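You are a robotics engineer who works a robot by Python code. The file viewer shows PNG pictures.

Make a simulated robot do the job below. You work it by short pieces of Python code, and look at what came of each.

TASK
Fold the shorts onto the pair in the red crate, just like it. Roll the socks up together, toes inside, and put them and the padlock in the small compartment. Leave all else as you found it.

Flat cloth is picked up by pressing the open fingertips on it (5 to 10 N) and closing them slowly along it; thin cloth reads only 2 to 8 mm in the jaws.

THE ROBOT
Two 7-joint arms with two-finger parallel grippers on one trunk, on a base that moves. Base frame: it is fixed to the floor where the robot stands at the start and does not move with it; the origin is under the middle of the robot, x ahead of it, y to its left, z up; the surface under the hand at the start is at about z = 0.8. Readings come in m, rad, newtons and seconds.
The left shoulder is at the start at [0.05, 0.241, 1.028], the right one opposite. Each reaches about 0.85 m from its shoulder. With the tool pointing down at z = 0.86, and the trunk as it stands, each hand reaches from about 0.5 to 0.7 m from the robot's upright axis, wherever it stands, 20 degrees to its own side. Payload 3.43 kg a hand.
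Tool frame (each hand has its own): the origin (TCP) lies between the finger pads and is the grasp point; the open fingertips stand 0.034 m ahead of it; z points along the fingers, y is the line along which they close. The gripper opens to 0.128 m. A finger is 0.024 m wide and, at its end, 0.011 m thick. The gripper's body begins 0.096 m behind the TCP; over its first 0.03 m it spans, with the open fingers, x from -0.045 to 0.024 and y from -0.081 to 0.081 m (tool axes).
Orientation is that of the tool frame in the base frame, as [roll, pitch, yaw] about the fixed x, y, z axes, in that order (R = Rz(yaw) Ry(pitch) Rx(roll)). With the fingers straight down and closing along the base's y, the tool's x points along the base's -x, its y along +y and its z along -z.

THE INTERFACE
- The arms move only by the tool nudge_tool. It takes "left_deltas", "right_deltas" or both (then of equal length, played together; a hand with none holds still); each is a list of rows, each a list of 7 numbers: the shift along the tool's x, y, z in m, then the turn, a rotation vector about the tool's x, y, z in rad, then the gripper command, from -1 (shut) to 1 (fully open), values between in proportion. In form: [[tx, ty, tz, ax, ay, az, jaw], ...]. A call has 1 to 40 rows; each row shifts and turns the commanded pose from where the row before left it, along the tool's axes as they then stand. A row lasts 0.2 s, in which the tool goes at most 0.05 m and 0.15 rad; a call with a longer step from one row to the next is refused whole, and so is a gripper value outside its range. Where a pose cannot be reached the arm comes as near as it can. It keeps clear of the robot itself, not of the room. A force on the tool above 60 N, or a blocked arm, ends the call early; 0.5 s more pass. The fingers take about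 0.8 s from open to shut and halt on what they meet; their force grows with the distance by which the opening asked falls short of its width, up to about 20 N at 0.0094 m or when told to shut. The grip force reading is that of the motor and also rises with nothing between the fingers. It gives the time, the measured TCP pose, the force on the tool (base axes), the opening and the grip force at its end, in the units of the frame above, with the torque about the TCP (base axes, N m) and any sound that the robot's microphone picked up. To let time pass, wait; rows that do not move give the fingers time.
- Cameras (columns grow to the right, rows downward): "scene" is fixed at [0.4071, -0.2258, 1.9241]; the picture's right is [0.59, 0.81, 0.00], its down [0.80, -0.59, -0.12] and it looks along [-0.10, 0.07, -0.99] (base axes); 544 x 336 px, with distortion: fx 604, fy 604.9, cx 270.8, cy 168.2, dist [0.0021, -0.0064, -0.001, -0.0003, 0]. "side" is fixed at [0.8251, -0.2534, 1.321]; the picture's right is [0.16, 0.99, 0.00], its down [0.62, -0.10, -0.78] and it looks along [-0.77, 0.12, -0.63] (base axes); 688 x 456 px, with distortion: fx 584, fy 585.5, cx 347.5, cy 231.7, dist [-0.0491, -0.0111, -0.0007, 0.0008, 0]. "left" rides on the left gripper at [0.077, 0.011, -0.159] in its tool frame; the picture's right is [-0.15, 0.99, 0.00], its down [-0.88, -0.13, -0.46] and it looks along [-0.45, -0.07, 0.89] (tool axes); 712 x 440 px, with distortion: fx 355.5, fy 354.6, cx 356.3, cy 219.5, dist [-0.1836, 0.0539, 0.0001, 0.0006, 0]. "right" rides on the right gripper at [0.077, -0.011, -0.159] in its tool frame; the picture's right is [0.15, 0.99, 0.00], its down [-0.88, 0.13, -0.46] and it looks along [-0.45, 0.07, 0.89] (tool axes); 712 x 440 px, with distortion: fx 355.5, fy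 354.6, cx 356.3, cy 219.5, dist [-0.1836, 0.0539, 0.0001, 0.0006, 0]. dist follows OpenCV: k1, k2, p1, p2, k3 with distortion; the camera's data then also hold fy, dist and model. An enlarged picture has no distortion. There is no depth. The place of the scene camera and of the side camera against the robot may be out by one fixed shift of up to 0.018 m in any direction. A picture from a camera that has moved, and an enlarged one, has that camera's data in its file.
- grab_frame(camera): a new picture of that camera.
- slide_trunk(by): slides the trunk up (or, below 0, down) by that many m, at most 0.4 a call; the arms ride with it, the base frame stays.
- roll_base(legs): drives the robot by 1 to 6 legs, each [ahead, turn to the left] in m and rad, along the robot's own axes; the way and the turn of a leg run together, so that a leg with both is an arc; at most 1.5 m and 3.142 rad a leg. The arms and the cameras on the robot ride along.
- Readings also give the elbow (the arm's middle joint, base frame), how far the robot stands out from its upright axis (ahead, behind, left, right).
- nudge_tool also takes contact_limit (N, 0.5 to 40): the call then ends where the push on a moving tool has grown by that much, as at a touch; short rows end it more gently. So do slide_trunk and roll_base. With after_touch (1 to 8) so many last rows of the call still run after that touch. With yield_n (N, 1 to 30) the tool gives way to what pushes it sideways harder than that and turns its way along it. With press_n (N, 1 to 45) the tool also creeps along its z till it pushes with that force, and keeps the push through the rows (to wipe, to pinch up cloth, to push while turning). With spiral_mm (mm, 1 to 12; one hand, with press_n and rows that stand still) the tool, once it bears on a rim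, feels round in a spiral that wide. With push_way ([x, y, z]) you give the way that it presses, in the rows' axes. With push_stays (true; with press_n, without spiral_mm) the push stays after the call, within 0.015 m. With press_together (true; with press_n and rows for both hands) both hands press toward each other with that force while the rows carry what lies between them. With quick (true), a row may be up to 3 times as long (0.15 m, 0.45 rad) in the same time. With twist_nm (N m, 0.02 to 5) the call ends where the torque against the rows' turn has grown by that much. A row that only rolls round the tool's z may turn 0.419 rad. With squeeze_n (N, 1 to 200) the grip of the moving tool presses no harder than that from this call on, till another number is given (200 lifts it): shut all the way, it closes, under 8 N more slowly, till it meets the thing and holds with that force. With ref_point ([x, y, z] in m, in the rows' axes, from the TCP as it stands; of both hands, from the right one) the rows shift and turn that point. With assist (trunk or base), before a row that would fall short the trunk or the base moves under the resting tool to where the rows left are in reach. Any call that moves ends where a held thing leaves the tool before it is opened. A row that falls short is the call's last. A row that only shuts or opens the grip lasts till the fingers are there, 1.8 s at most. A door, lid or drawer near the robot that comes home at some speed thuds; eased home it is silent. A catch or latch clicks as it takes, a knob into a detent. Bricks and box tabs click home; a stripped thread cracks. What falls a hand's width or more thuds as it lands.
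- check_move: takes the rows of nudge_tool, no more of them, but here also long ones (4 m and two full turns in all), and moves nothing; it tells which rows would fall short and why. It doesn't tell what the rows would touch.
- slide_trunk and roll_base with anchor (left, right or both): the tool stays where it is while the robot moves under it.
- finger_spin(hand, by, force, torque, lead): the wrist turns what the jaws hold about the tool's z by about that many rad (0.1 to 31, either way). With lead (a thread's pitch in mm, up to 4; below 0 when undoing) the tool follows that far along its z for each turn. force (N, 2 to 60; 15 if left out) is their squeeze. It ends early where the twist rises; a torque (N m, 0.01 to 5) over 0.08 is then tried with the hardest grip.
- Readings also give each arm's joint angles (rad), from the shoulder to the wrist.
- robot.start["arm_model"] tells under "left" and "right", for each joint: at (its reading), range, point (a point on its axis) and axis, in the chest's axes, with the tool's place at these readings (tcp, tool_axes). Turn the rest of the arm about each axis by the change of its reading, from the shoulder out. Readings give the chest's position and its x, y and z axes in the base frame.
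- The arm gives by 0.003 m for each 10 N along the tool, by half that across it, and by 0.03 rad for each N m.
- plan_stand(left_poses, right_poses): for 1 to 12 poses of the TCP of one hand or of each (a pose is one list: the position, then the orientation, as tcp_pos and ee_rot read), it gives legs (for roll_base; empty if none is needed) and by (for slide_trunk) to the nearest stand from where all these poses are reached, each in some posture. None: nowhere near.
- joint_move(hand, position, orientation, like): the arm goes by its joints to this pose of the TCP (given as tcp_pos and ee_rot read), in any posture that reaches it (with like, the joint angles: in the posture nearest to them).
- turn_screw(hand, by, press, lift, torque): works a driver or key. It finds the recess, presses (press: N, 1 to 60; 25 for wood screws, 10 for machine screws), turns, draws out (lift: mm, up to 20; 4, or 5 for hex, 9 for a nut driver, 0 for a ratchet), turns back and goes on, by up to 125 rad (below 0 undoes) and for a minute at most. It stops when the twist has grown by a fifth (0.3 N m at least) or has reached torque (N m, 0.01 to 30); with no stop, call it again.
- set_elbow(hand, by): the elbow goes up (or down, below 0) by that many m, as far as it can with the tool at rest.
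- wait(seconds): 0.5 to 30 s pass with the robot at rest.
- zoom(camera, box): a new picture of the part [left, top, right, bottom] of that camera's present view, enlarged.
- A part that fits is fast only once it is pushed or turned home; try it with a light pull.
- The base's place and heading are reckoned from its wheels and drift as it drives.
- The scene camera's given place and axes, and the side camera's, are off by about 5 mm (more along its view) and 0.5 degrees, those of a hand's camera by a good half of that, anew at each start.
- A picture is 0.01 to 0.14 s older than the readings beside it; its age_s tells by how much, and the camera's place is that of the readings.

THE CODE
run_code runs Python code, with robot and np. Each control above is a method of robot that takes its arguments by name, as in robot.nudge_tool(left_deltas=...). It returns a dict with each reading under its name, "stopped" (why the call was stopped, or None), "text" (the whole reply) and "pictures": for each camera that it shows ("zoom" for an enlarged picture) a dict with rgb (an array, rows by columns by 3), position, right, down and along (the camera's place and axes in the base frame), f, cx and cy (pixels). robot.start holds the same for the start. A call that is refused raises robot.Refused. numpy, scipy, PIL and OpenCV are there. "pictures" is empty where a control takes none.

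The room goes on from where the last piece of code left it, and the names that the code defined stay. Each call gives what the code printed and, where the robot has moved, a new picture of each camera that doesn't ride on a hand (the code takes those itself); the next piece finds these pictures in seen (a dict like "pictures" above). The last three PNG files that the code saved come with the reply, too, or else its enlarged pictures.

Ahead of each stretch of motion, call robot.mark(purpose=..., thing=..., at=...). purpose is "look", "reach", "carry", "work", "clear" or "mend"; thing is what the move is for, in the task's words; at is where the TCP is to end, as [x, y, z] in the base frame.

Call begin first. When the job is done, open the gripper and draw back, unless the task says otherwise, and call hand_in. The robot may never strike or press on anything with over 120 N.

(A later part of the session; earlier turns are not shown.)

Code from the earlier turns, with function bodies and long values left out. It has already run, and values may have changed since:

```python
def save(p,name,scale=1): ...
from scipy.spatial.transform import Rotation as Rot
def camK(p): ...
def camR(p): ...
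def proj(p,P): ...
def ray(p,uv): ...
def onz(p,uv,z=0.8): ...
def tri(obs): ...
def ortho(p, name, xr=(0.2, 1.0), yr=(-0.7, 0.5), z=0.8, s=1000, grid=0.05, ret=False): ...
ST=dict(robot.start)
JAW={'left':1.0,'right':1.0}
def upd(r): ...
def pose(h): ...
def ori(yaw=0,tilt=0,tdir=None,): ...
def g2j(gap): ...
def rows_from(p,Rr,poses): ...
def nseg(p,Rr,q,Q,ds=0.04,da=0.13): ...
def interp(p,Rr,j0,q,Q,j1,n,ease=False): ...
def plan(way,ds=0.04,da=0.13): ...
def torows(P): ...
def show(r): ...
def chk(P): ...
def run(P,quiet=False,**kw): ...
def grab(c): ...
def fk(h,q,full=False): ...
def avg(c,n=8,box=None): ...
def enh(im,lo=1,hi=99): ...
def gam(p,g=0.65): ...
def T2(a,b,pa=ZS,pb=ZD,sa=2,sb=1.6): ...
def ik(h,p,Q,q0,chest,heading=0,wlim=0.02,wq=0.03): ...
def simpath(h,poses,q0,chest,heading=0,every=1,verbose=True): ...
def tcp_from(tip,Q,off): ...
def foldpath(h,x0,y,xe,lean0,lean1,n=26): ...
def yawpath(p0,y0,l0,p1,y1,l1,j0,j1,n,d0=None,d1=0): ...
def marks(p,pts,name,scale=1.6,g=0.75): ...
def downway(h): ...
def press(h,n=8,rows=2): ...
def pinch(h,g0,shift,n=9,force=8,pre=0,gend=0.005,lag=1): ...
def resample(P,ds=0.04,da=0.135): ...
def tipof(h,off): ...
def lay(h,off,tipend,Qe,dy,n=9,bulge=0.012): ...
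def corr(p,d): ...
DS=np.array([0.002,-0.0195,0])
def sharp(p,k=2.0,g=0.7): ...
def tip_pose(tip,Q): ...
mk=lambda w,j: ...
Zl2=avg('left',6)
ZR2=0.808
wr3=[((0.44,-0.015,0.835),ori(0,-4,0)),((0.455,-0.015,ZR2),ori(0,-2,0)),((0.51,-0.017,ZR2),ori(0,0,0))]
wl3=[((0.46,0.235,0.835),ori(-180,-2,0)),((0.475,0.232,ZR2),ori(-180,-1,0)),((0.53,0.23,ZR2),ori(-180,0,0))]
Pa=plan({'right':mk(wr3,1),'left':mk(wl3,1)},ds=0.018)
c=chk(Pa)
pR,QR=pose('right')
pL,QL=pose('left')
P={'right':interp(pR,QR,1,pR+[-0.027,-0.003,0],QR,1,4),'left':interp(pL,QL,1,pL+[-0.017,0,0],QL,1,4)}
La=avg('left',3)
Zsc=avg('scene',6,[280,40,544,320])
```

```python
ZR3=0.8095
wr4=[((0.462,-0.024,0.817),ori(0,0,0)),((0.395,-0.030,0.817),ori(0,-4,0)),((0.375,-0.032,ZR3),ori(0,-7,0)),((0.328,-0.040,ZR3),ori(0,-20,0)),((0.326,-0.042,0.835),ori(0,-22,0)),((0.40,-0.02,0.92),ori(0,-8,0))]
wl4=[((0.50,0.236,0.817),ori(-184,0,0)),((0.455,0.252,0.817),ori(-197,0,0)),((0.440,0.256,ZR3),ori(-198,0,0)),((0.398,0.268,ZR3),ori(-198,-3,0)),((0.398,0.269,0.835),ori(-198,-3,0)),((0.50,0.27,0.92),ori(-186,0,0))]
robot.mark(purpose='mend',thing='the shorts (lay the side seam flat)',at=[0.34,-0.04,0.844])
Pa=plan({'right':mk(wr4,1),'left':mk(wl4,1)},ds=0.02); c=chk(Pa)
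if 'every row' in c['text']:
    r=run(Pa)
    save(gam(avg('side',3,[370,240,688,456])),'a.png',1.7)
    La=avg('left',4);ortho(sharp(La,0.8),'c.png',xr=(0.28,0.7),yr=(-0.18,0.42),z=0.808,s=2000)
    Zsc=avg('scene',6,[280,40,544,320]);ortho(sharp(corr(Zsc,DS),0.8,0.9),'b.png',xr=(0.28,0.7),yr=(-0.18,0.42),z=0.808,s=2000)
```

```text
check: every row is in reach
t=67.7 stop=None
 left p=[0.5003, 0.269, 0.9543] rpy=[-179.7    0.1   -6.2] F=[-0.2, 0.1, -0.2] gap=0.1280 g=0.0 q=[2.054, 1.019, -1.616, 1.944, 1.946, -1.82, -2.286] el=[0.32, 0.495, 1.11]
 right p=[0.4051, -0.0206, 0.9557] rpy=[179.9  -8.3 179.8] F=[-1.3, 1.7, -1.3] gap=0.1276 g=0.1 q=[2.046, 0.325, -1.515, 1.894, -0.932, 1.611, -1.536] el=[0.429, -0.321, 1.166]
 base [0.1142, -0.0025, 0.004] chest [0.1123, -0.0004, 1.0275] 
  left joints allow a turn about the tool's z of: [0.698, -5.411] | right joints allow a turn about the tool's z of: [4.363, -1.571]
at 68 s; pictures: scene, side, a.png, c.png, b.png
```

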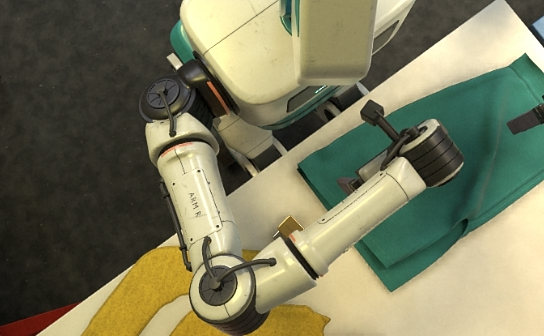

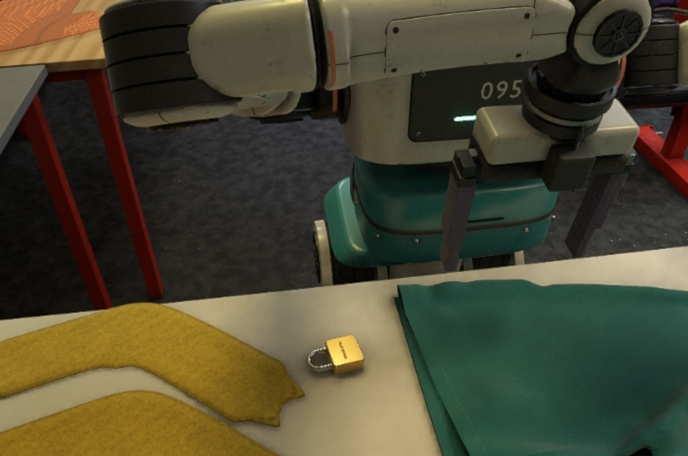

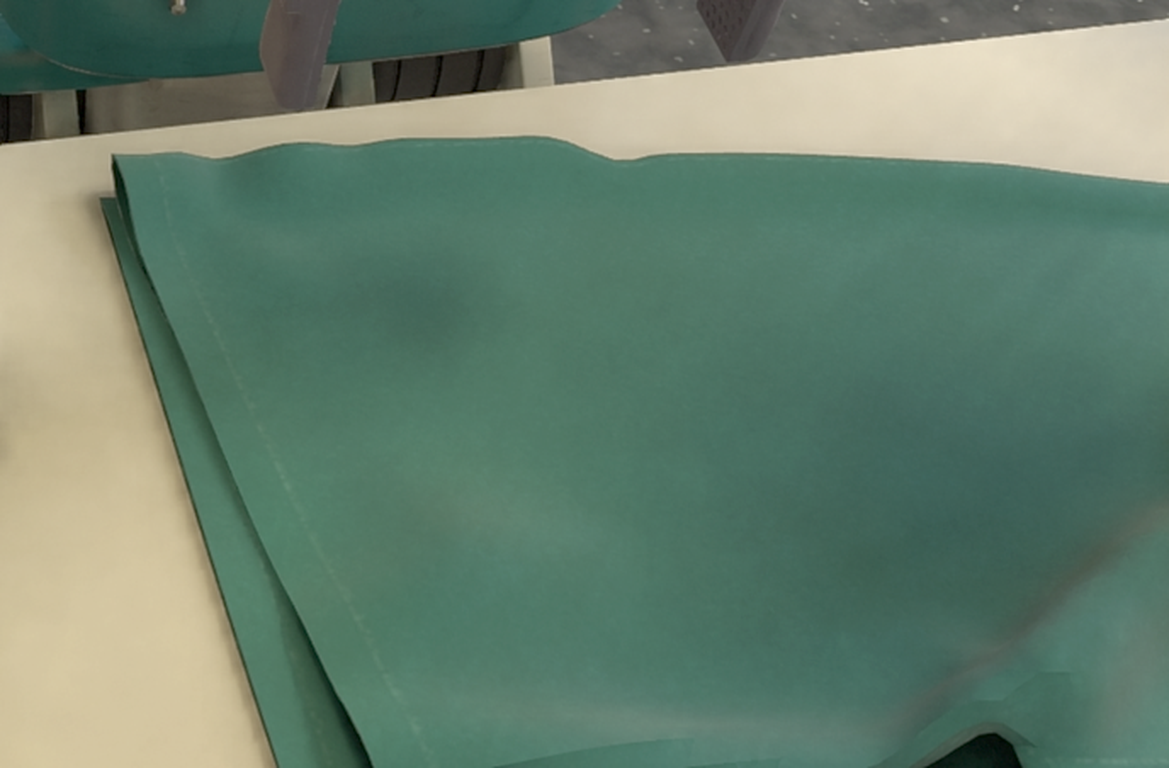

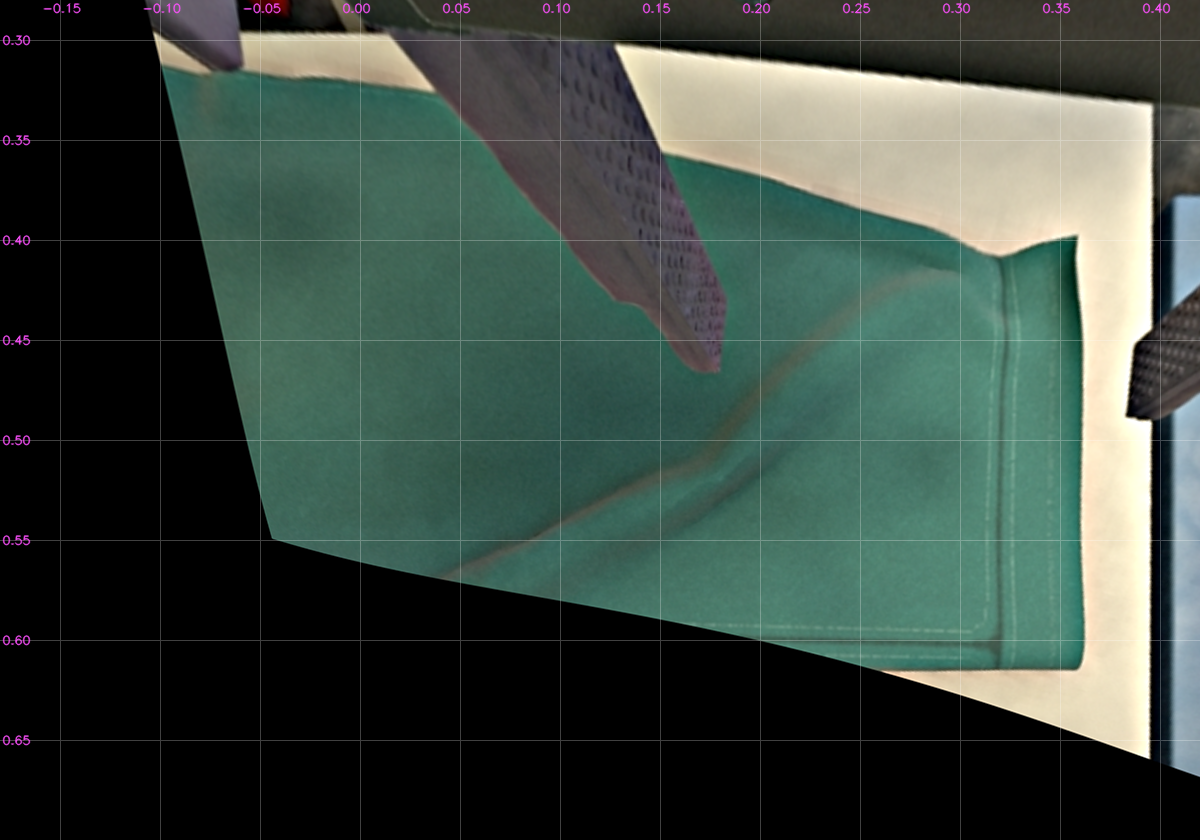

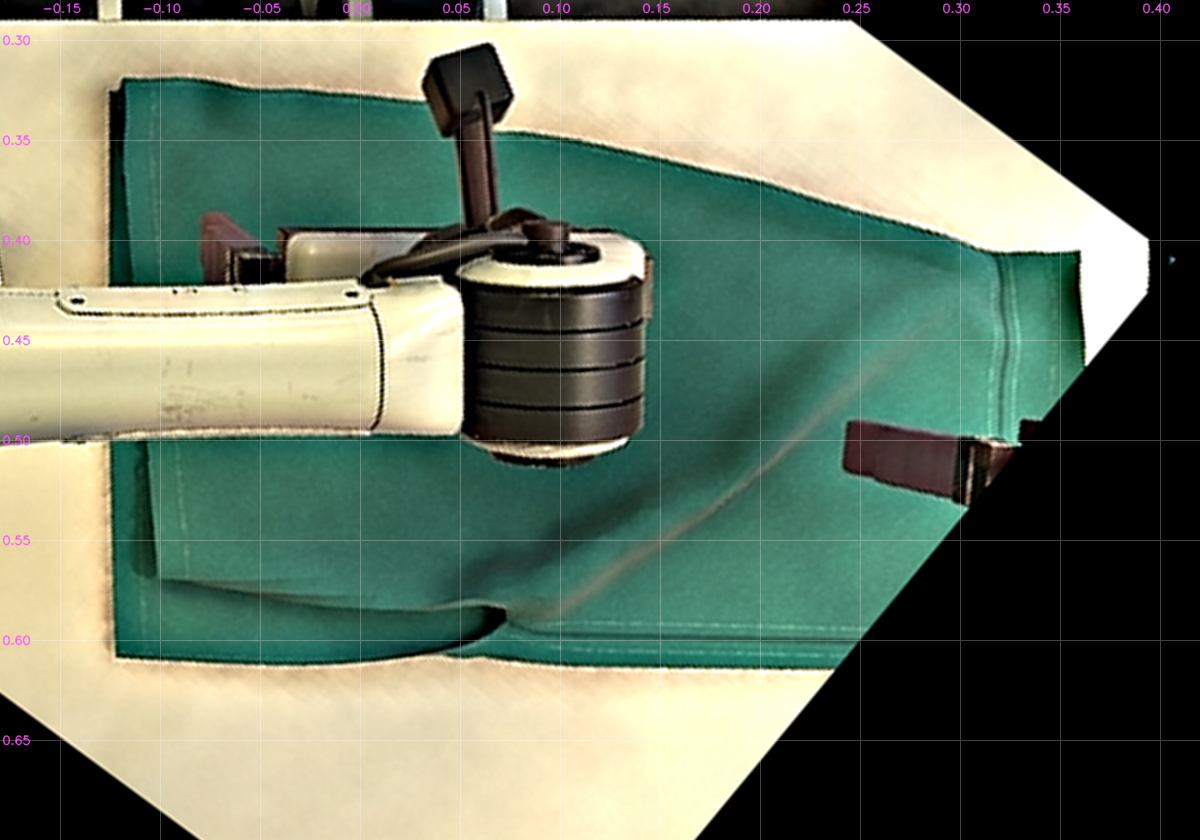

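```python
def margin(h,p,Q,base,zc=1.028):
    """best joint margin over the elbow's swivel (rad); <0 = not reachable. Analytic, ignores j7."""
    Rb=Rot.from_euler('z',base[2],degrees=True); sg=1 if h=='left' else -1
    zt=Rb.inv().apply(Q.apply([0,0,1.])); W=Rb.inv().apply(np.array(p)-[base[0],base[1],zc])-0.236*zt
    S=np.array([0.05,sg*0.2412,0]); d=W-S; D=np.linalg.norm(d); a,b=0.3106,0.3008
    if D>0.606: return -(D-0.606)*5-0.01,None
    flex=np.pi-np.arccos((a*a+b*b-D*D)/(2*a*b)); u=d/D; c=(a*a-b*b+D*D)/(2*D); rr=np.sqrt(a*a-c*c)
    e1=np.cross(u,[0,0,1.]);e1/=np.linalg.norm(e1);e2=np.cross(e1,u)
    th=np.linspace(-np.pi,np.pi,73)[:,None]; E=S+c*u+rr*(np.cos(th)*e2-sg*np.sin(th)*e1)
    j2=np.arcsin(sg*(E[:,1]-S[1])/a); fa=(W-E)/b; j6=np.arccos(np.clip(fa@zt,-1,1))
    j1=np.arctan2(E[:,0]-S[0],-(E[:,2]))
    m=np.minimum.reduce([j2+0.40,2.0-j6,np.full(len(E),min(2.51-flex,flex-0.15)),(E[:,2]+zc-0.93)*5,2.96-np.abs(j1),j1+1.15])
    i=np.argmax(m); return m[i],(Rb.apply(E[i])+[base[0],base[1],zc])
def oriRP(yaw,px,py):
    """fingers down, yaw about z; then lean px (deg, tips toward +x) and py (deg, tips toward +y)"""
    return Rot.from_euler('x',py,degrees=True)*ori(yaw,px,0)
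YH=0.07;RAD=0.235
def flip_pose(h,s,pxR=14,pxL=0,py0=-10,py1=0):
    y=YH+RAD*(1-2*s); z=0.806+RAD*(1-np.sqrt((1-2*s)**2+0.004))+0.015
    Q=oriRP(0 if h=='right' else 180,pxR if h=='right' else pxL,py0+(py1-py0)*s)
    return np.array([0.46 if h=='right' else 0.595,y,z])-Q.apply([0,0,0.034]),Q
for zc in(1.028,1.12):
  print('zc',zc,'   s=0..1')
  for hd in(40,35,30,25,20,10,0,-10,-20,-30):
    base=(0.095,0,hd)
    print(hd,'R',' '.join('%5.2f'%margin('right',*flip_pose('right',s),base,zc)[0] for s in np.linspace(0,1,9)),' L',' '.join('%5.2f'%margin('left',*flip_pose('left',s),base,zc)[0] for s in np.linspace(0,1,9)))
```

```text
zc 1.028    s=0..1
40 R  0.28  0.41  0.48  0.35  0.21  0.22  0.15 -0.09 -0.24  L -0.15 -0.14 -0.19 -0.29 -0.43 -0.41 -0.43 -0.50 -0.62
35 R  0.17  0.33  0.45  0.35  0.23  0.25  0.20 -0.04 -0.20  L -0.05 -0.04 -0.10 -0.21 -0.35 -0.34 -0.36 -0.44 -0.56
30 R  0.04  0.24  0.39  0.39  0.28  0.32  0.26  0.02 -0.15  L  0.33  0.23  0.04 -0.12 -0.27 -0.26 -0.29 -0.37 -0.50
25 R -0.10  0.14  0.32  0.40  0.29  0.33  0.32  0.08 -0.09  L  0.50  0.40  0.25 -0.03 -0.18 -0.18 -0.21 -0.30 -0.44
20 R -0.25  0.03  0.23  0.39  0.32  0.38  0.38  0.14 -0.02  L  0.62  0.52  0.38  0.18 -0.10 -0.10 -0.13 -0.22 -0.36
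10 R -0.07 -0.20  0.04  0.25  0.34  0.42  0.50  0.28  0.12  L  0.79  0.69  0.57  0.39  0.20  0.14 -0.03 -0.05 -0.20
0 R -0.20 -0.46 -0.16  0.07  0.27  0.46  0.56  0.42  0.27  L  0.72  0.65  0.58  0.48  0.36  0.37  0.29  0.10 -0.03
-10 R -0.31 -0.07 -0.36 -0.11  0.11  0.33  0.53  0.57  0.42  L  0.60  0.55  0.50  0.44  0.38  0.48  0.50  0.38  0.17
-20 R -0.40 -0.16 -0.57 -0.28 -0.05  0.17  0.37  0.56  0.58  L  0.51  0.36  0.36  0.34  0.32  0.44  0.57  0.58  0.46
-30 R -0.47 -0.24 -0.06 -0.44 -0.21  0.02  0.21  0.39  0.57  L  0.58  0.39  0.24  0.16  0.20  0.36  0.50  0.67  0.66
zc 1.12    s=0..1
40 R  0.29  0.45  0.56  0.51  0.38  0.21 -0.05 -0.24 -0.26  L -0.14 -0.09 -0.09 -0.16 -0.27 -0.28 -0.34 -0.45 -0.61
35 R  0.17  0.35  0.50  0.52  0.40  0.28  0.02 -0.17 -0.22  L -0.04  0.07 -0.05 -0.07 -0.18 -0.21 -0.27 -0.39 -0.55
30 R  0.04  0.26  0.42  0.55  0.45  0.34  0.09 -0.10 -0.16  L  0.34  0.28  0.16 -0.04 -0.10 -0.13 -0.20 -0.32 -0.49
25 R -0.10  0.15  0.33  0.49  0.46  0.41  0.16 -0.03 -0.10  L  0.53  0.46  0.33  0.15 -0.01 -0.04 -0.12 -0.24 -0.42
20 R -0.24  0.04  0.25  0.42  0.48  0.48  0.23  0.05 -0.04  L  0.68  0.59  0.47  0.31  0.09 -0.08 -0.03 -0.17 -0.35
10 R -0.07 -0.19  0.05  0.26  0.45  0.58  0.37  0.20  0.11  L  0.87  0.80  0.69  0.54  0.38  0.25  0.06 -0.22 -0.19
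0 R -0.20 -0.43 -0.15  0.08  0.29  0.49  0.52  0.35  0.26  L  0.94  0.83  0.75  0.65  0.55  0.49  0.35  0.13 -0.01
-10 R -0.31 -0.02 -0.35 -0.10  0.13  0.33  0.52  0.50  0.42  L  0.82  0.74  0.68  0.61  0.55  0.65  0.58  0.42  0.18
-20 R -0.40 -0.12 -0.54 -0.26 -0.03  0.16  0.36  0.55  0.57  L  0.66  0.56  0.53  0.48  0.47  0.60  0.75  0.65  0.48
-30 R -0.46 -0.19 -0.74 -0.42 -0.18  0.01  0.19  0.38  0.57  L  0.70  0.52  0.36  0.29  0.35  0.51  0.70  0.81  0.70
at 68 s; pictures: none, as the robot has not moved
```

```python
def flip_pose2(h,s,py0=-8,py1=0):
    y=YH+RAD*(1-2*s); z=0.806+RAD*(1-np.sqrt((1-2*s)**2+0.004))+0.015
    b=np.sin(np.pi*min(1,s/0.9))
    px=(20+12*b-4*s) if h=='right' else (8+14*b-4*s)
    Q=oriRP(0 if h=='right' else 180,px,py0+(py1-py0)*s)
    return np.array([0.46 if h=='right' else 0.595,y,z])-Q.apply([0,0,0.034]),Q
for hd in(35,32,29,20,10,0,-10,-15):
    base=(0.093,-0.005,hd)
    print(hd,'R',' '.join('%5.2f'%margin('right',*flip_pose2('right',s),base)[0] for s in np.linspace(0,1,11)),' L',' '.join('%5.2f'%margin('left',*flip_pose2('left',s),base)[0] for s in np.linspace(0,1,11)))
ch=np.array([0.093,-0.005,1.028])
for h in('left','right'):
    q=np.array(ST[h+'_joint angles'])
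    p0,Q0=pose(h)
    if h=='right':
        Rz=Rot.from_euler('z',32,degrees=True); p0=ch+Rz.apply(p0-ST['chest position']); Q0=Rz*Q0
    else:
        for hd in(10,20,32): q,e,ea,_=ik(h,p0,Q0,q,ch,np.radians(hd))
        print(q.round(2),e,ea)
    p1,Q1=flip_pose2(h,0)
    q,_=simpath(h,interp(p0,Q0,0,p1,Q1,0,6),q,ch,np.radians(32),every=3)
    q,_=simpath(h,[(*flip_pose2(h,s),0) for s in np.linspace(0.05,0.5,10)],q,ch,np.radians(32),every=3)
    for hd in(20,10,0,-12): q,e,ea,_=ik(h,*flip_pose2(h,0.5),q,ch,np.radians(hd)); print('  turn',hd,q.round(2),round(e,4))
    q,_=simpath(h,[(*flip_pose2(h,s),0) for s in np.linspace(0.55,1,10)],q,ch,np.radians(-12),every=3)
```

```text
35 R  0.16  0.27  0.36  0.41  0.33  0.23  0.23  0.21  0.03 -0.10 -0.22  L  0.33  0.35  0.31  0.23  0.10 -0.08 -0.23 -0.05 -0.19 -0.37 -0.48
32 R  0.08  0.22  0.31  0.41  0.34  0.25  0.25  0.24  0.06 -0.07 -0.19  L  0.44  0.44  0.40  0.31  0.18  0.00 -0.14 -0.38 -0.15 -0.33 -0.44
29 R  0.01  0.16  0.27  0.37  0.35  0.28  0.28  0.27  0.10 -0.03 -0.16  L  0.54  0.53  0.48  0.38  0.25  0.08 -0.06 -0.26 -0.11 -0.29 -0.41
20 R -0.22 -0.03  0.12  0.27  0.38  0.33  0.36  0.38  0.20  0.08 -0.04  L  0.75  0.74  0.69  0.60  0.47  0.30  0.16 -0.00 -0.25 -0.16 -0.28
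10 R -0.53 -0.24 -0.06  0.11  0.27  0.37  0.42  0.46  0.33  0.22  0.10  L  0.84  0.80  0.76  0.69  0.63  0.51  0.40  0.24  0.05 -0.23 -0.12
0 R -0.13 -0.46 -0.23 -0.05  0.13  0.30  0.45  0.52  0.46  0.36  0.25  L  0.77  0.70  0.66  0.63  0.58  0.51  0.57  0.47  0.32  0.11 -0.10
-10 R -0.23 -0.70 -0.40 -0.19 -0.00  0.17  0.32  0.47  0.59  0.51  0.40  L  0.60  0.58  0.55  0.50  0.48  0.45  0.52  0.59  0.53  0.39  0.22
-15 R -0.28 -0.03 -0.48 -0.25 -0.06  0.11  0.26  0.40  0.54  0.58  0.48  L  0.50  0.49  0.45  0.43  0.44  0.39  0.49  0.59  0.61  0.50  0.36
[ 1.96  0.16 -1.63  1.23  1.93 -1.7  -2.72] 4.127531673006686e-06 1.4722528054285327e-05
l 0 [0.515 0.276 0.938] q [ 1.9   0.16 -1.61  1.2   1.88 -1.67 -2.73] err 0.000 0.000 el [0.24 0.41 1.13] wr [0.51 0.28 1.17]
l 3 [0.56  0.296 0.887] q [ 1.73  0.14 -1.52  1.05  1.72 -1.59 -2.8 ] err 0.000 0.000 el [0.26 0.41 1.08] wr [0.54 0.32 1.12]
l 5 [0.59  0.31  0.854] q [ 1.63  0.1  -1.46  0.91  1.64 -1.53 -2.87] err 0.000 0.000 el [0.26 0.4  1.05] wr [0.56 0.34 1.09]
l 0 [0.589 0.286 0.877] q [ 1.66  0.1  -1.43  1.01  1.63 -1.53 -2.77] err 0.000 0.000 el [0.26 0.4  1.06] wr [0.55 0.32 1.11]
l 3 [0.586 0.215 0.947] q [ 1.77  0.05 -1.39  1.16  1.62 -1.53 -2.55] err 0.000 0.000 el [0.27 0.38 1.09] wr [0.52 0.24 1.17]
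l 6 [0.584 0.143 1.016] q [ 1.92 -0.1  -1.34  1.09  1.65 -1.57 -2.44] err 0.000 0.000 el [0.28 0.33 1.14] wr [0.5  0.16 1.24]
l 9 [0.583 0.072 1.073] q [ 2.16 -0.34 -1.44  0.77  1.87 -1.59 -2.49] err 0.000 0.000 el [0.27 0.25 1.19] wr [0.5  0.09 1.29]
  turn 20 [ 2.15 -0.04 -1.49  1.1   1.85 -1.59 -2.28] 0.0
  turn 10 [ 2.16  0.19 -1.52  1.32  1.84 -1.62 -2.13] 0.0
  turn 0 [ 2.19  0.42 -1.54  1.51  1.84 -1.66 -2.01] 0.0
  turn -12 [ 2.28  0.68 -1.62  1.71  1.87 -1.71 -1.88] 0.0
l 0 [0.584 0.049 1.06 ] q [ 2.26  0.62 -1.63  1.69  1.87 -1.69 -1.85] err 0.000 0.000 el [0.43 0.34 1.19] wr [0.51 0.06 1.28]
l 3 [ 0.587 -0.023  0.994] q [ 2.13  0.42 -1.68  1.6   1.85 -1.59 -1.77] err 0.000 0.000 el [0.46 0.28 1.18] wr [ 0.53 -0.01  1.22]
l 6 [ 0.591 -0.094  0.925] q [ 1.97  0.19 -1.72  1.36  1.86 -1.54 -1.79] err 0.000 0.000 el [0.48 0.2  1.15] wr [ 0.56 -0.09  1.16]
l 9 [ 0.593 -0.165  0.854] q [ 1.82 -0.07 -1.77  1.05  1.83 -1.49 -1.84] err 0.000 0.000 el [0.48 0.12 1.1 ] wr [ 0.58 -0.17  1.09]
r 0 [0.368 0.162 0.939] q [ 2.05  0.24 -1.58  1.82 -1.02  1.59 -1.48] err 0.000 0.000 el [ 0.52 -0.09  1.17] wr [0.38 0.18 1.17]
r 3 [0.416 0.251 0.887] q [ 2.03 -0.05 -1.78  1.49 -1.23  1.56 -1.32] err 0.000 0.000 el [ 0.48 -0.01  1.16] wr [0.37 0.27 1.12]
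r 5 [0.448 0.309 0.852] q [ 1.86 -0.27 -1.79  1.14 -1.48  1.67 -1.25] err 0.000 0.000 el [0.45 0.05 1.11] wr [0.37 0.34 1.07]
r 0 [0.447 0.286 0.875] q [ 1.91 -0.19 -1.75  1.29 -1.48  1.71 -1.18] err 0.000 0.000 el [0.46 0.03 1.12] wr [0.36 0.31 1.09]
r 3 [0.445 0.214 0.944] q [ 2.17 -0.01 -1.75  1.64 -1.33  1.71 -1.07] err 0.000 0.000 el [ 0.47 -0.03  1.2 ] wr [0.34 0.24 1.15]
r 6 [0.443 0.143 1.013] q [ 2.43  0.18 -1.75  1.85 -1.16  1.71 -1.09] err 0.000 0.000 el [ 0.46 -0.11  1.26] wr [0.33 0.16 1.22]
r 9 [0.443 0.072 1.071] q [ 2.67  0.39 -1.78  1.97 -1.    1.73 -1.21] err 0.000 0.000 el [ 0.43 -0.19  1.29] wr [0.33 0.09 1.27]
  turn 20 [ 2.61  0.22 -1.72  1.84 -1.05  1.65 -1.34] 0.0
  turn 10 [ 2.58  0.09 -1.67  1.72 -1.08  1.6  -1.45] 0.0
  turn 0 [ 2.55 -0.04 -1.62  1.61 -1.11  1.56 -1.56] 0.0
  turn -12 [ 2.55 -0.19 -1.55  1.47 -1.12  1.5  -1.7 ] 0.0
r 0 [0.443 0.048 1.058] q [ 2.52 -0.11 -1.57  1.58 -1.13  1.47 -1.67] err 0.000 0.000 el [ 0.28 -0.23  1.28] wr [0.33 0.06 1.26]
r 3 [ 0.446 -0.023  0.992] q [ 2.42  0.1  -1.67  1.89 -1.2   1.35 -1.61] err 0.000 0.000 el [ 0.29 -0.3   1.26] wr [ 0.35 -0.01  1.21]
r 6 [ 0.449 -0.094  0.923] q [ 2.29  0.3  -1.81  2.07 -1.29  1.25 -1.66] err 0.000 0.000 el [ 0.3  -0.37  1.22] wr [ 0.37 -0.09  1.15]
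r 9 [ 0.451 -0.165  0.853] q [ 2.17  0.51 -1.98  2.21 -1.48  1.15 -1.72] err 0.000 0.000 el [ 0.29 -0.43  1.18] wr [ 0.39 -0.16  1.08]
at 68 s; pictures: none, as the robot has not moved
```

```python
robot.mark(purpose='reach',thing='the shorts (waistband)',at=[0.45,0.33,0.84])
r=upd(robot.roll_base(legs=[[-0.022,float(np.radians(31.5))]],anchor='left')); show(r)
La=avg('left',3);Ra=avg('right',3)
marks(La,[],'l.png',1.3);marks(Ra,[],'r.png',1.3)
```

```text
t=72.8 stop=None
 left p=[0.5006, 0.2694, 0.9537] rpy=[-179.9   -0.1   -6. ] F=[-0.2, 0.8, -0.1] gap=0.1280 g=0.2 q=[1.923, 0.168, -1.571, 1.236, 1.88, -1.738, -2.704] el=[0.238, 0.405, 1.134]
 right p=[0.3517, 0.1296, 0.9555] rpy=[ 180.    -8.4 -148.7] F=[-1.6, 0.9, -1.4] gap=0.1276 g=0.0 q=[2.04, 0.323, -1.51, 1.892, -0.934, 1.618, -1.534] el=[0.53, -0.113, 1.164]
 base [0.0917, -0.0047, 0.556] chest [0.0915, -0.0059, 1.0268]
at 73 s; pictures: scene, side, l.png, r.png
```

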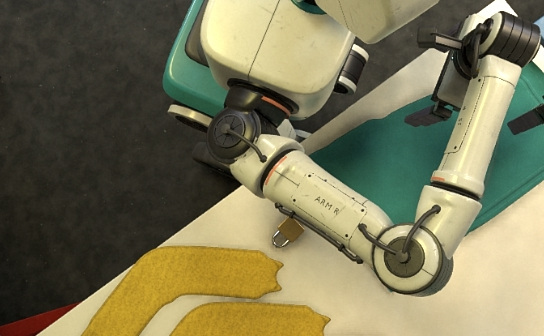

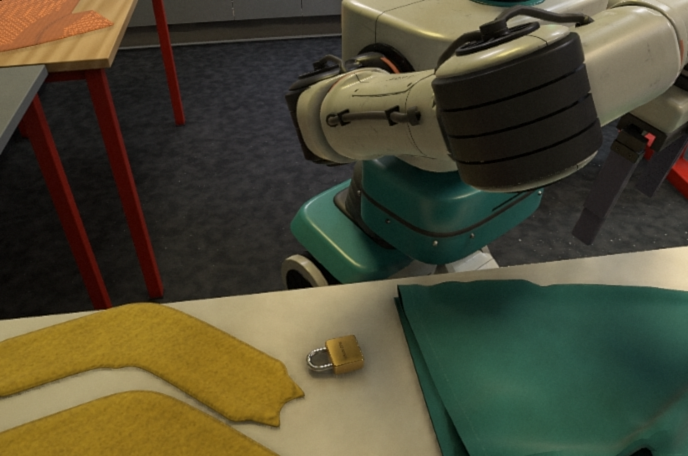

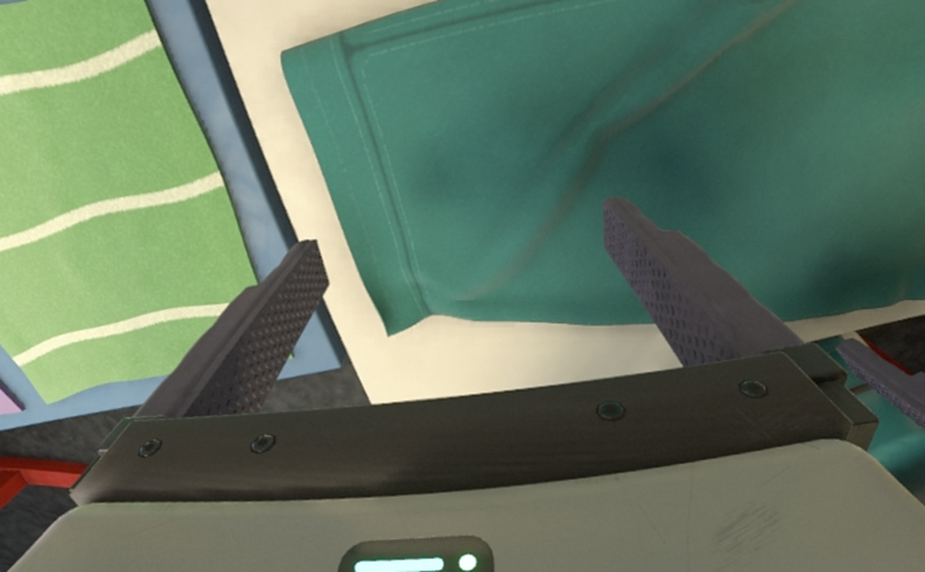

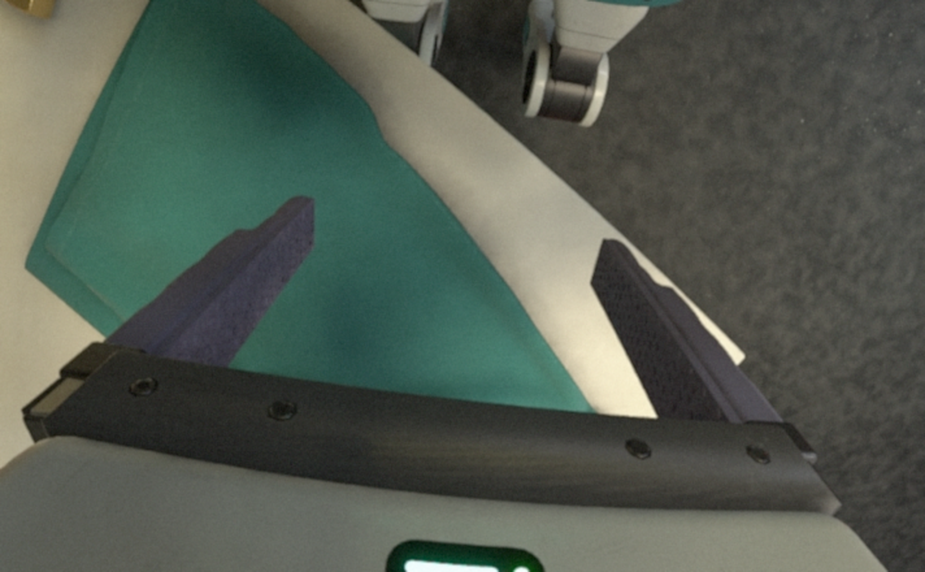

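```python
Zl=avg('left',4,[190,0,400,320]); ortho(sharp(Zl,0.8),'c.png',xr=(0.28,0.68),yr=(0.2,0.45),z=0.808,s=2400,grid=0.02)
print(onz(La,[(281/1.3,51/1.3),(389/1.3,336/1.3),(340/1.3,215/1.3)],0.808), onz(La,[(207/1.3,1/1.3),(370/1.3,402/1.3)],0.8))
print('table corner',onz(Ra,[(745/1.3,356/1.3)],0.8),'hem corner',onz(Ra,[(25/1.3,266/1.3)],0.804))
```

```text
[[0.6144 0.3583 0.808 ]
 [0.397  0.3571 0.808 ]
 [0.501  0.3586 0.808 ]] [[0.6602 0.3974 0.8   ]
 [0.3292 0.4    0.8   ]]
table corner [[0.2897 0.3976 0.8   ]] hem corner [[ 0.6071 -0.1218  0.804 ]]
at 73 s; pictures: c.png
```

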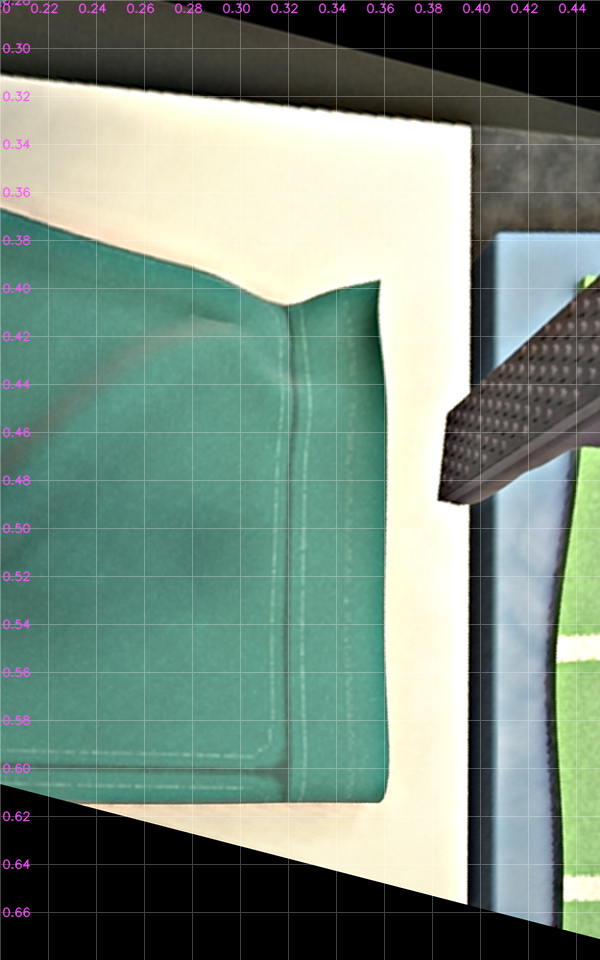

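```python
def grip_pose(h,x,yin,gap,py,px,z=0.806):
    """pose with the inner (-y) finger's pad edge at (x,yin,z)"""
    Q=oriRP(0 if h=='right' else 180,px,py)
    yv=Q.apply([0,1.,0]); yv=yv*np.sign(yv[1])
    xz=Q.apply([1,0,0])[2]; low=-0.011*abs(xz)
    return np.array([x,yin,z-low])+yv*gap/2-Q.apply([0,0,0.034]),Q
G0=0.056;YIN=0.307;XR,XL=0.460,0.596;PXR,PXL=15,5
pRg,QRg=grip_pose('right',XR,YIN,G0,-5,PXR); pLg,QLg=grip_pose('left',XL,YIN,G0,-5,PXL)
print(pRg,pLg)
Pa=plan({'right':[(pRg+[-0.01,-0.01,0.05],QRg,g2j(G0)),(pRg+[0,0,0.008],QRg,None)],'left':[(pLg+[0,-0.005,0.05],QLg,g2j(G0)),(pLg+[0,0,0.008],QLg,None)]},ds=0.03)
Pb={h:Pa[h]+[(*grip_pose(h,x,YIN,0.012,-11,px),-1)] for h,x,px in(('right',XR,PXR),('left',XL,PXL))}
c=chk(Pb)
```

```text
[0.4512 0.3378 0.8391] [0.593  0.3378 0.8383]
check: right hand would fall short: row 7, 8, 9 (row 7: the arm would meet the other arm; short by 0.014 m and 0.035 rad; no clear posture reaches the last pose from here; it does with the base 0.1 m ahead and 0.0 to the left; it does with the tool turned by [0.244, 0.017, 0.07] rad about the base axes; with assist the robot looks for a place from which the rows are in reach)
at 73 s; pictures: scene, side
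```

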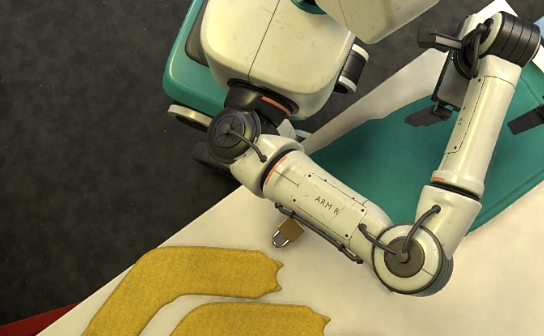

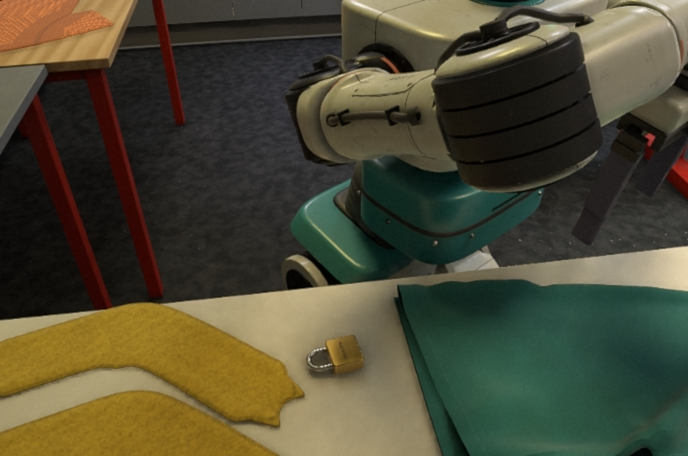

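```python
def grip2(h,pin,cdir,gap,roll,lean,z=0.806,flip=False):
    """pin: where the inner finger's pad edge stands; cdir: heading (deg) from inner to outer finger;
    roll>0 lowers the outer finger; lean: tips toward heading cdir-90"""
    yaw=cdir-90
    Q=Rot.from_euler('z',yaw,degrees=True)*oriRP(180 if flip else 0,lean,-roll)
    yv=Q.apply([0,1.,0]); u=np.array([np.cos(np.radians(cdir)),np.sin(np.radians(cdir)),0]); yv=yv*np.sign(yv@u)
    low=-0.011*abs(Q.apply([1,0,0])[2])
    return np.array([pin[0],pin[1],z-low])+yv*gap/2-Q.apply([0,0,0.034]),Q
for cd,ln in((110,25),(115,25),(120,25),(125,25),(120,32),(130,25)):
    pin=(0.472,0.309)
    pRg,QRg=grip2('right',pin,cd,G0,5,ln); pLg,QLg=grip2('left',(XL,YIN),90,G0,5,3,flip=True)
    Pa=plan({'right':[(pRg+[-0.01,-0.01,0.05],QRg,g2j(G0)),(pRg+[0,0,0.008],QRg,None)],'left':[(pLg+[0,-0.005,0.05],QLg,g2j(G0)),(pLg+[0,0,0.008],QLg,None)]},ds=0.03)
    Pb={'right':Pa['right']+[(*grip2('right',pin,cd,0.012,10,ln),-1)],'left':Pa['left']+[(*grip2('left',(XL,YIN),90,0.012,10,3,flip=True),-1)]}
    print(cd,ln,len(Pb['left']),pRg-QRg.apply([0,0,0.236])); c=chk(Pb)
```

```text
110 25 11 [0.3479 0.3162 1.052 ]
check: left hand would fall short: row 8 (row 8: the arm would meet the other arm; short by 0.009 m and 0.017 rad; another posture of the arm reaches the last pose; with assist the robot looks for a place from which the rows are in reach)
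right hand would fall short: row 8 (row 8: the arm would meet the other arm; short by 0.015 m and 0.035 rad; another posture of the arm reaches the last pose; with assist the robot looks for a place from which the rows are in reach)
115 25 11 [0.3478 0.3054 1.052 ]
check: left hand would fall short: row 8 (row 8: joint 7 at its end (1 is at the shoulder); short by 0.008 m and 0.0 rad; another posture of the arm reaches the last pose; with assist the robot looks for a place from which the rows are in reach)
right hand would fall short: row 8 (row 8: the arm would meet the other arm; short by 0.003 m and 0.017 rad; another posture of the arm reaches the last pose; with assist the robot looks for a place from which the rows are in reach)
120 25 11 [0.3486 0.2946 1.052 ]
check: left hand would fall short: row 8 (row 8: joint 7 at its end (1 is at the shoulder); short by 0.006 m and 0.0 rad; another posture of the arm reaches the last pose; with assist the robot looks for a place from which the rows are in reach)
125 25 11 [0.3503 0.2839 1.052 ]
check: left hand would fall short: row 8 (row 8: joint 7 at its end (1 is at the shoulder); short by 0.006 m and 0.0 rad; another posture of the arm reaches the last pose; with assist the robot looks for a place from which the rows are in reach)
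120 32 11 [0.3242 0.2789 1.0375]
check: left hand would fall short: row 8 (row 8: joint 7 at its end (1 is at the shoulder); short by 0.006 m and 0.0 rad; another posture of the arm reaches the last pose; with assist the robot looks for a place from which the rows are in reach)
130 25 11 [0.353  0.2734 1.052 ]
check: left hand would fall short: row 8 (row 8: joint 7 at its end (1 is at the shoulder); short by 0.006 m and 0.0 rad; another posture of the arm reaches the last pose; with assist the robot looks for a place from which the rows are in reach)
at 73 s; pictures: scene, side
```

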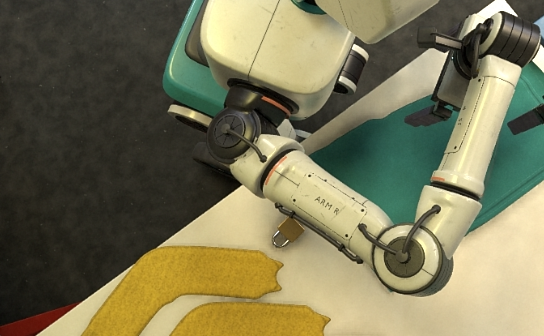

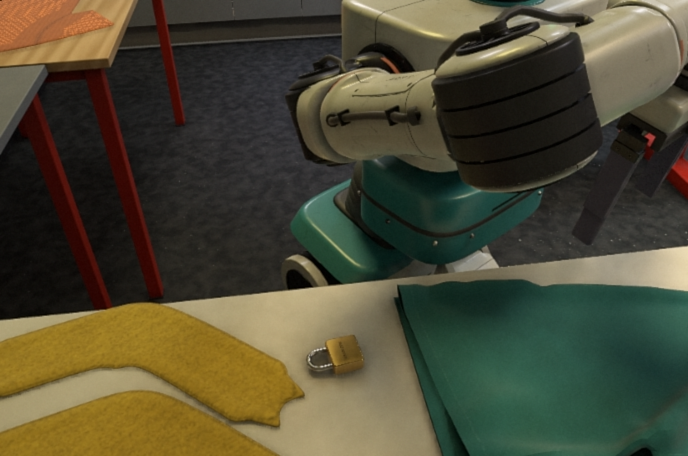

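```python
G0=0.060
GR=dict(h='right',pin=(0.486,0.313),cdir=120,lean=28); GL=dict(h='left',pin=(0.599,0.304),cdir=97,lean=9,flip=True)
pRg,QRg=grip2(gap=G0,roll=5,**GR); pLg,QLg=grip2(gap=G0,roll=5,**GL)
Pa=plan({'right':[(pRg+[-0.01,-0.01,0.05],QRg,g2j(G0)),(pRg+[0,0,0.012],QRg,None)],'left':[(pLg+[0,-0.005,0.05],QLg,g2j(G0)),(pLg+[0,0,0.012],QLg,None)]},ds=0.03)
Pb={'right':Pa['right']+[(pRg,QRg,0),(*grip2(gap=0.012,roll=10,**GR),-1)],'left':Pa['left']+[(pLg,QLg,0),(*grip2(gap=0.012,roll=10,**GL),-1)]}
c=chk(Pb)
if 'every row' in c['text']:
    robot.mark(purpose='reach',thing='the shorts (waistband)',at=pRg.round(3).tolist())
    r=run(Pa)
    La=avg('left',3);Ra=avg('right',3)
    marks(La,[],'l.png',1.5);marks(Ra,[],'r.png',1.5)
```

```text
check: every row is in reach
t=75.3 stop=None
 left p=[0.5893, 0.3366, 0.8508] rpy=[174.9  -9.    7.9] F=[-0.3, -1.2, -1.2] gap=0.0598 g=0.1 q=[1.7, 0.15, -1.623, 0.958, 1.717, -1.44, -2.756] el=[0.255, 0.409, 1.066]
 right p=[0.4553, 0.3334, 0.8505] rpy=[-174.6   27.9 -147.7] F=[0.3, 0.2, 0.0] gap=0.0599 g=0.0 q=[1.953, -0.176, -1.873, 1.424, -1.632, 1.365, -1.529] el=[0.463, 0.025, 1.134]
 base [0.0917, -0.0047, 0.556] chest [0.0913, -0.0059, 1.027] 
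  left joints allow a turn about the tool's z of: [0.175, -5.76] | right joints allow a turn about the tool's z of: [2.443, -1.396]
at 76 s; pictures: scene, side, l.png, r.png
```

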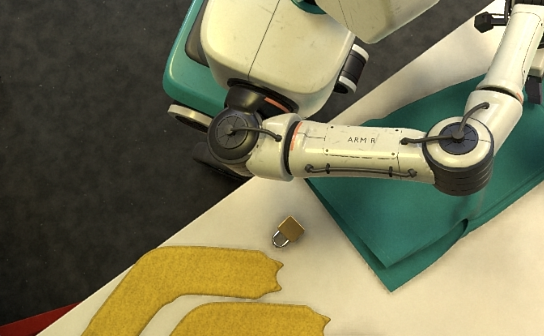

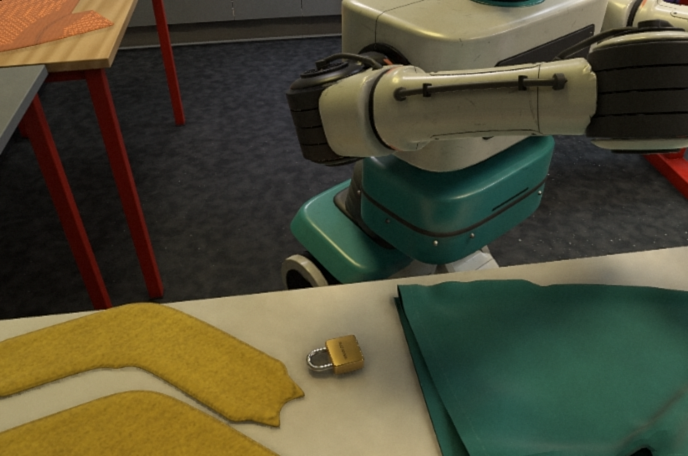

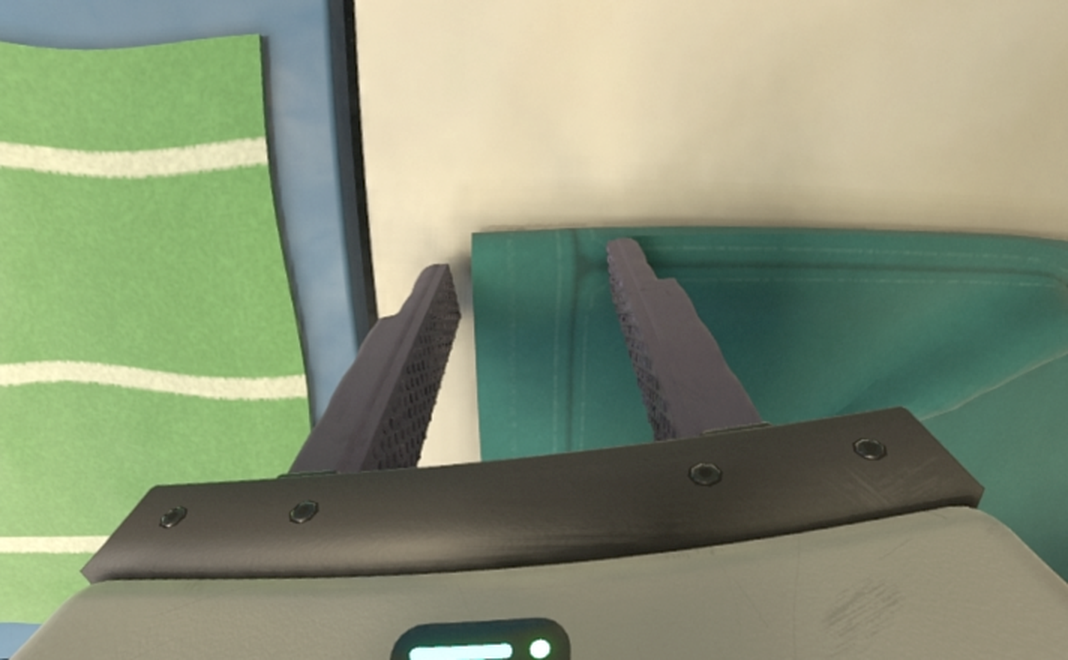

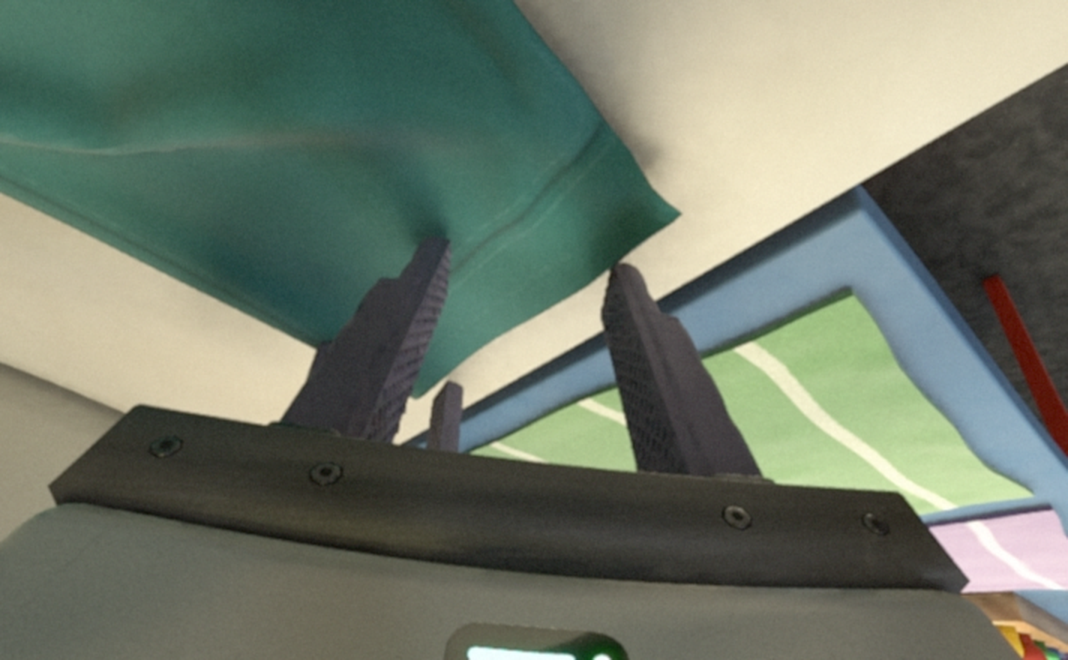

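```python
def pinch2(G,g0,roll0,roll1,force=8,pre=6,gend=0.014,n=9,drop=0.0,fn=None):
    fn=fn or grip2
    h=G['h']; gaps=np.linspace(g0,gend,n+1)
    ps=[fn(gap=g,roll=roll0+(roll1-roll0)*i/n,**G) for i,g in enumerate(gaps)]
    mv=[r_[:6] for r_ in rows_from(*ps[0],[(p,Q,0) for p,Q in ps[1:]])]
    z6=[0.]*6
    rows=[]
    if drop:
        d=pose(h)[1].inv().apply([0,0,-drop/2]); rows+=[[*map(float,d),0,0,0,g2j(g0)]]*2
    rows+=[z6+[g2j(g0)]]*pre
    for m,g in zip([z6]+mv+[z6]*2,list(gaps[1:])+[0]*3): rows.append(list(m)+[g2j(g)])
    r=upd(robot.nudge_tool(**{h+'_deltas':rows},press_n=force,push_way=downway(h))); JAW[h]=-1; show(r); return r
r=pinch2(GL,G0,5,10,drop=0.006,pre=6)
save(gam(avg('left',3,[250,90,490,310])),'l.png',1.5)
save(gam(avg('right',3,[200,70,500,310])),'r.png',1.5)
```

```text
t=80.0 stop=None
 left p=[0.5923, 0.318, 0.8389] rpy=[170.1  -9.1   8.8] F=[-1.2, 2.1, 7.8] gap=0.0086 g=7.9 q=[1.653, 0.154, -1.58, 0.967, 1.731, -1.407, -2.745] el=[0.256, 0.411, 1.052]
 right p=[0.4554, 0.3334, 0.8506] rpy=[-174.6   27.9 -147.7] F=[0.6, 0.0, 0.1] gap=0.0599 g=0.1 q=[1.951, -0.175, -1.873, 1.424, -1.632, 1.363, -1.529] el=[0.463, 0.025, 1.134]
 base [0.0917, -0.0047, 0.556] chest [0.091, -0.0059, 1.0269] 
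  left joints allow a turn about the tool's z of: [0.175, -5.76]
at 80 s; pictures: scene, side, l.png, r.png
```

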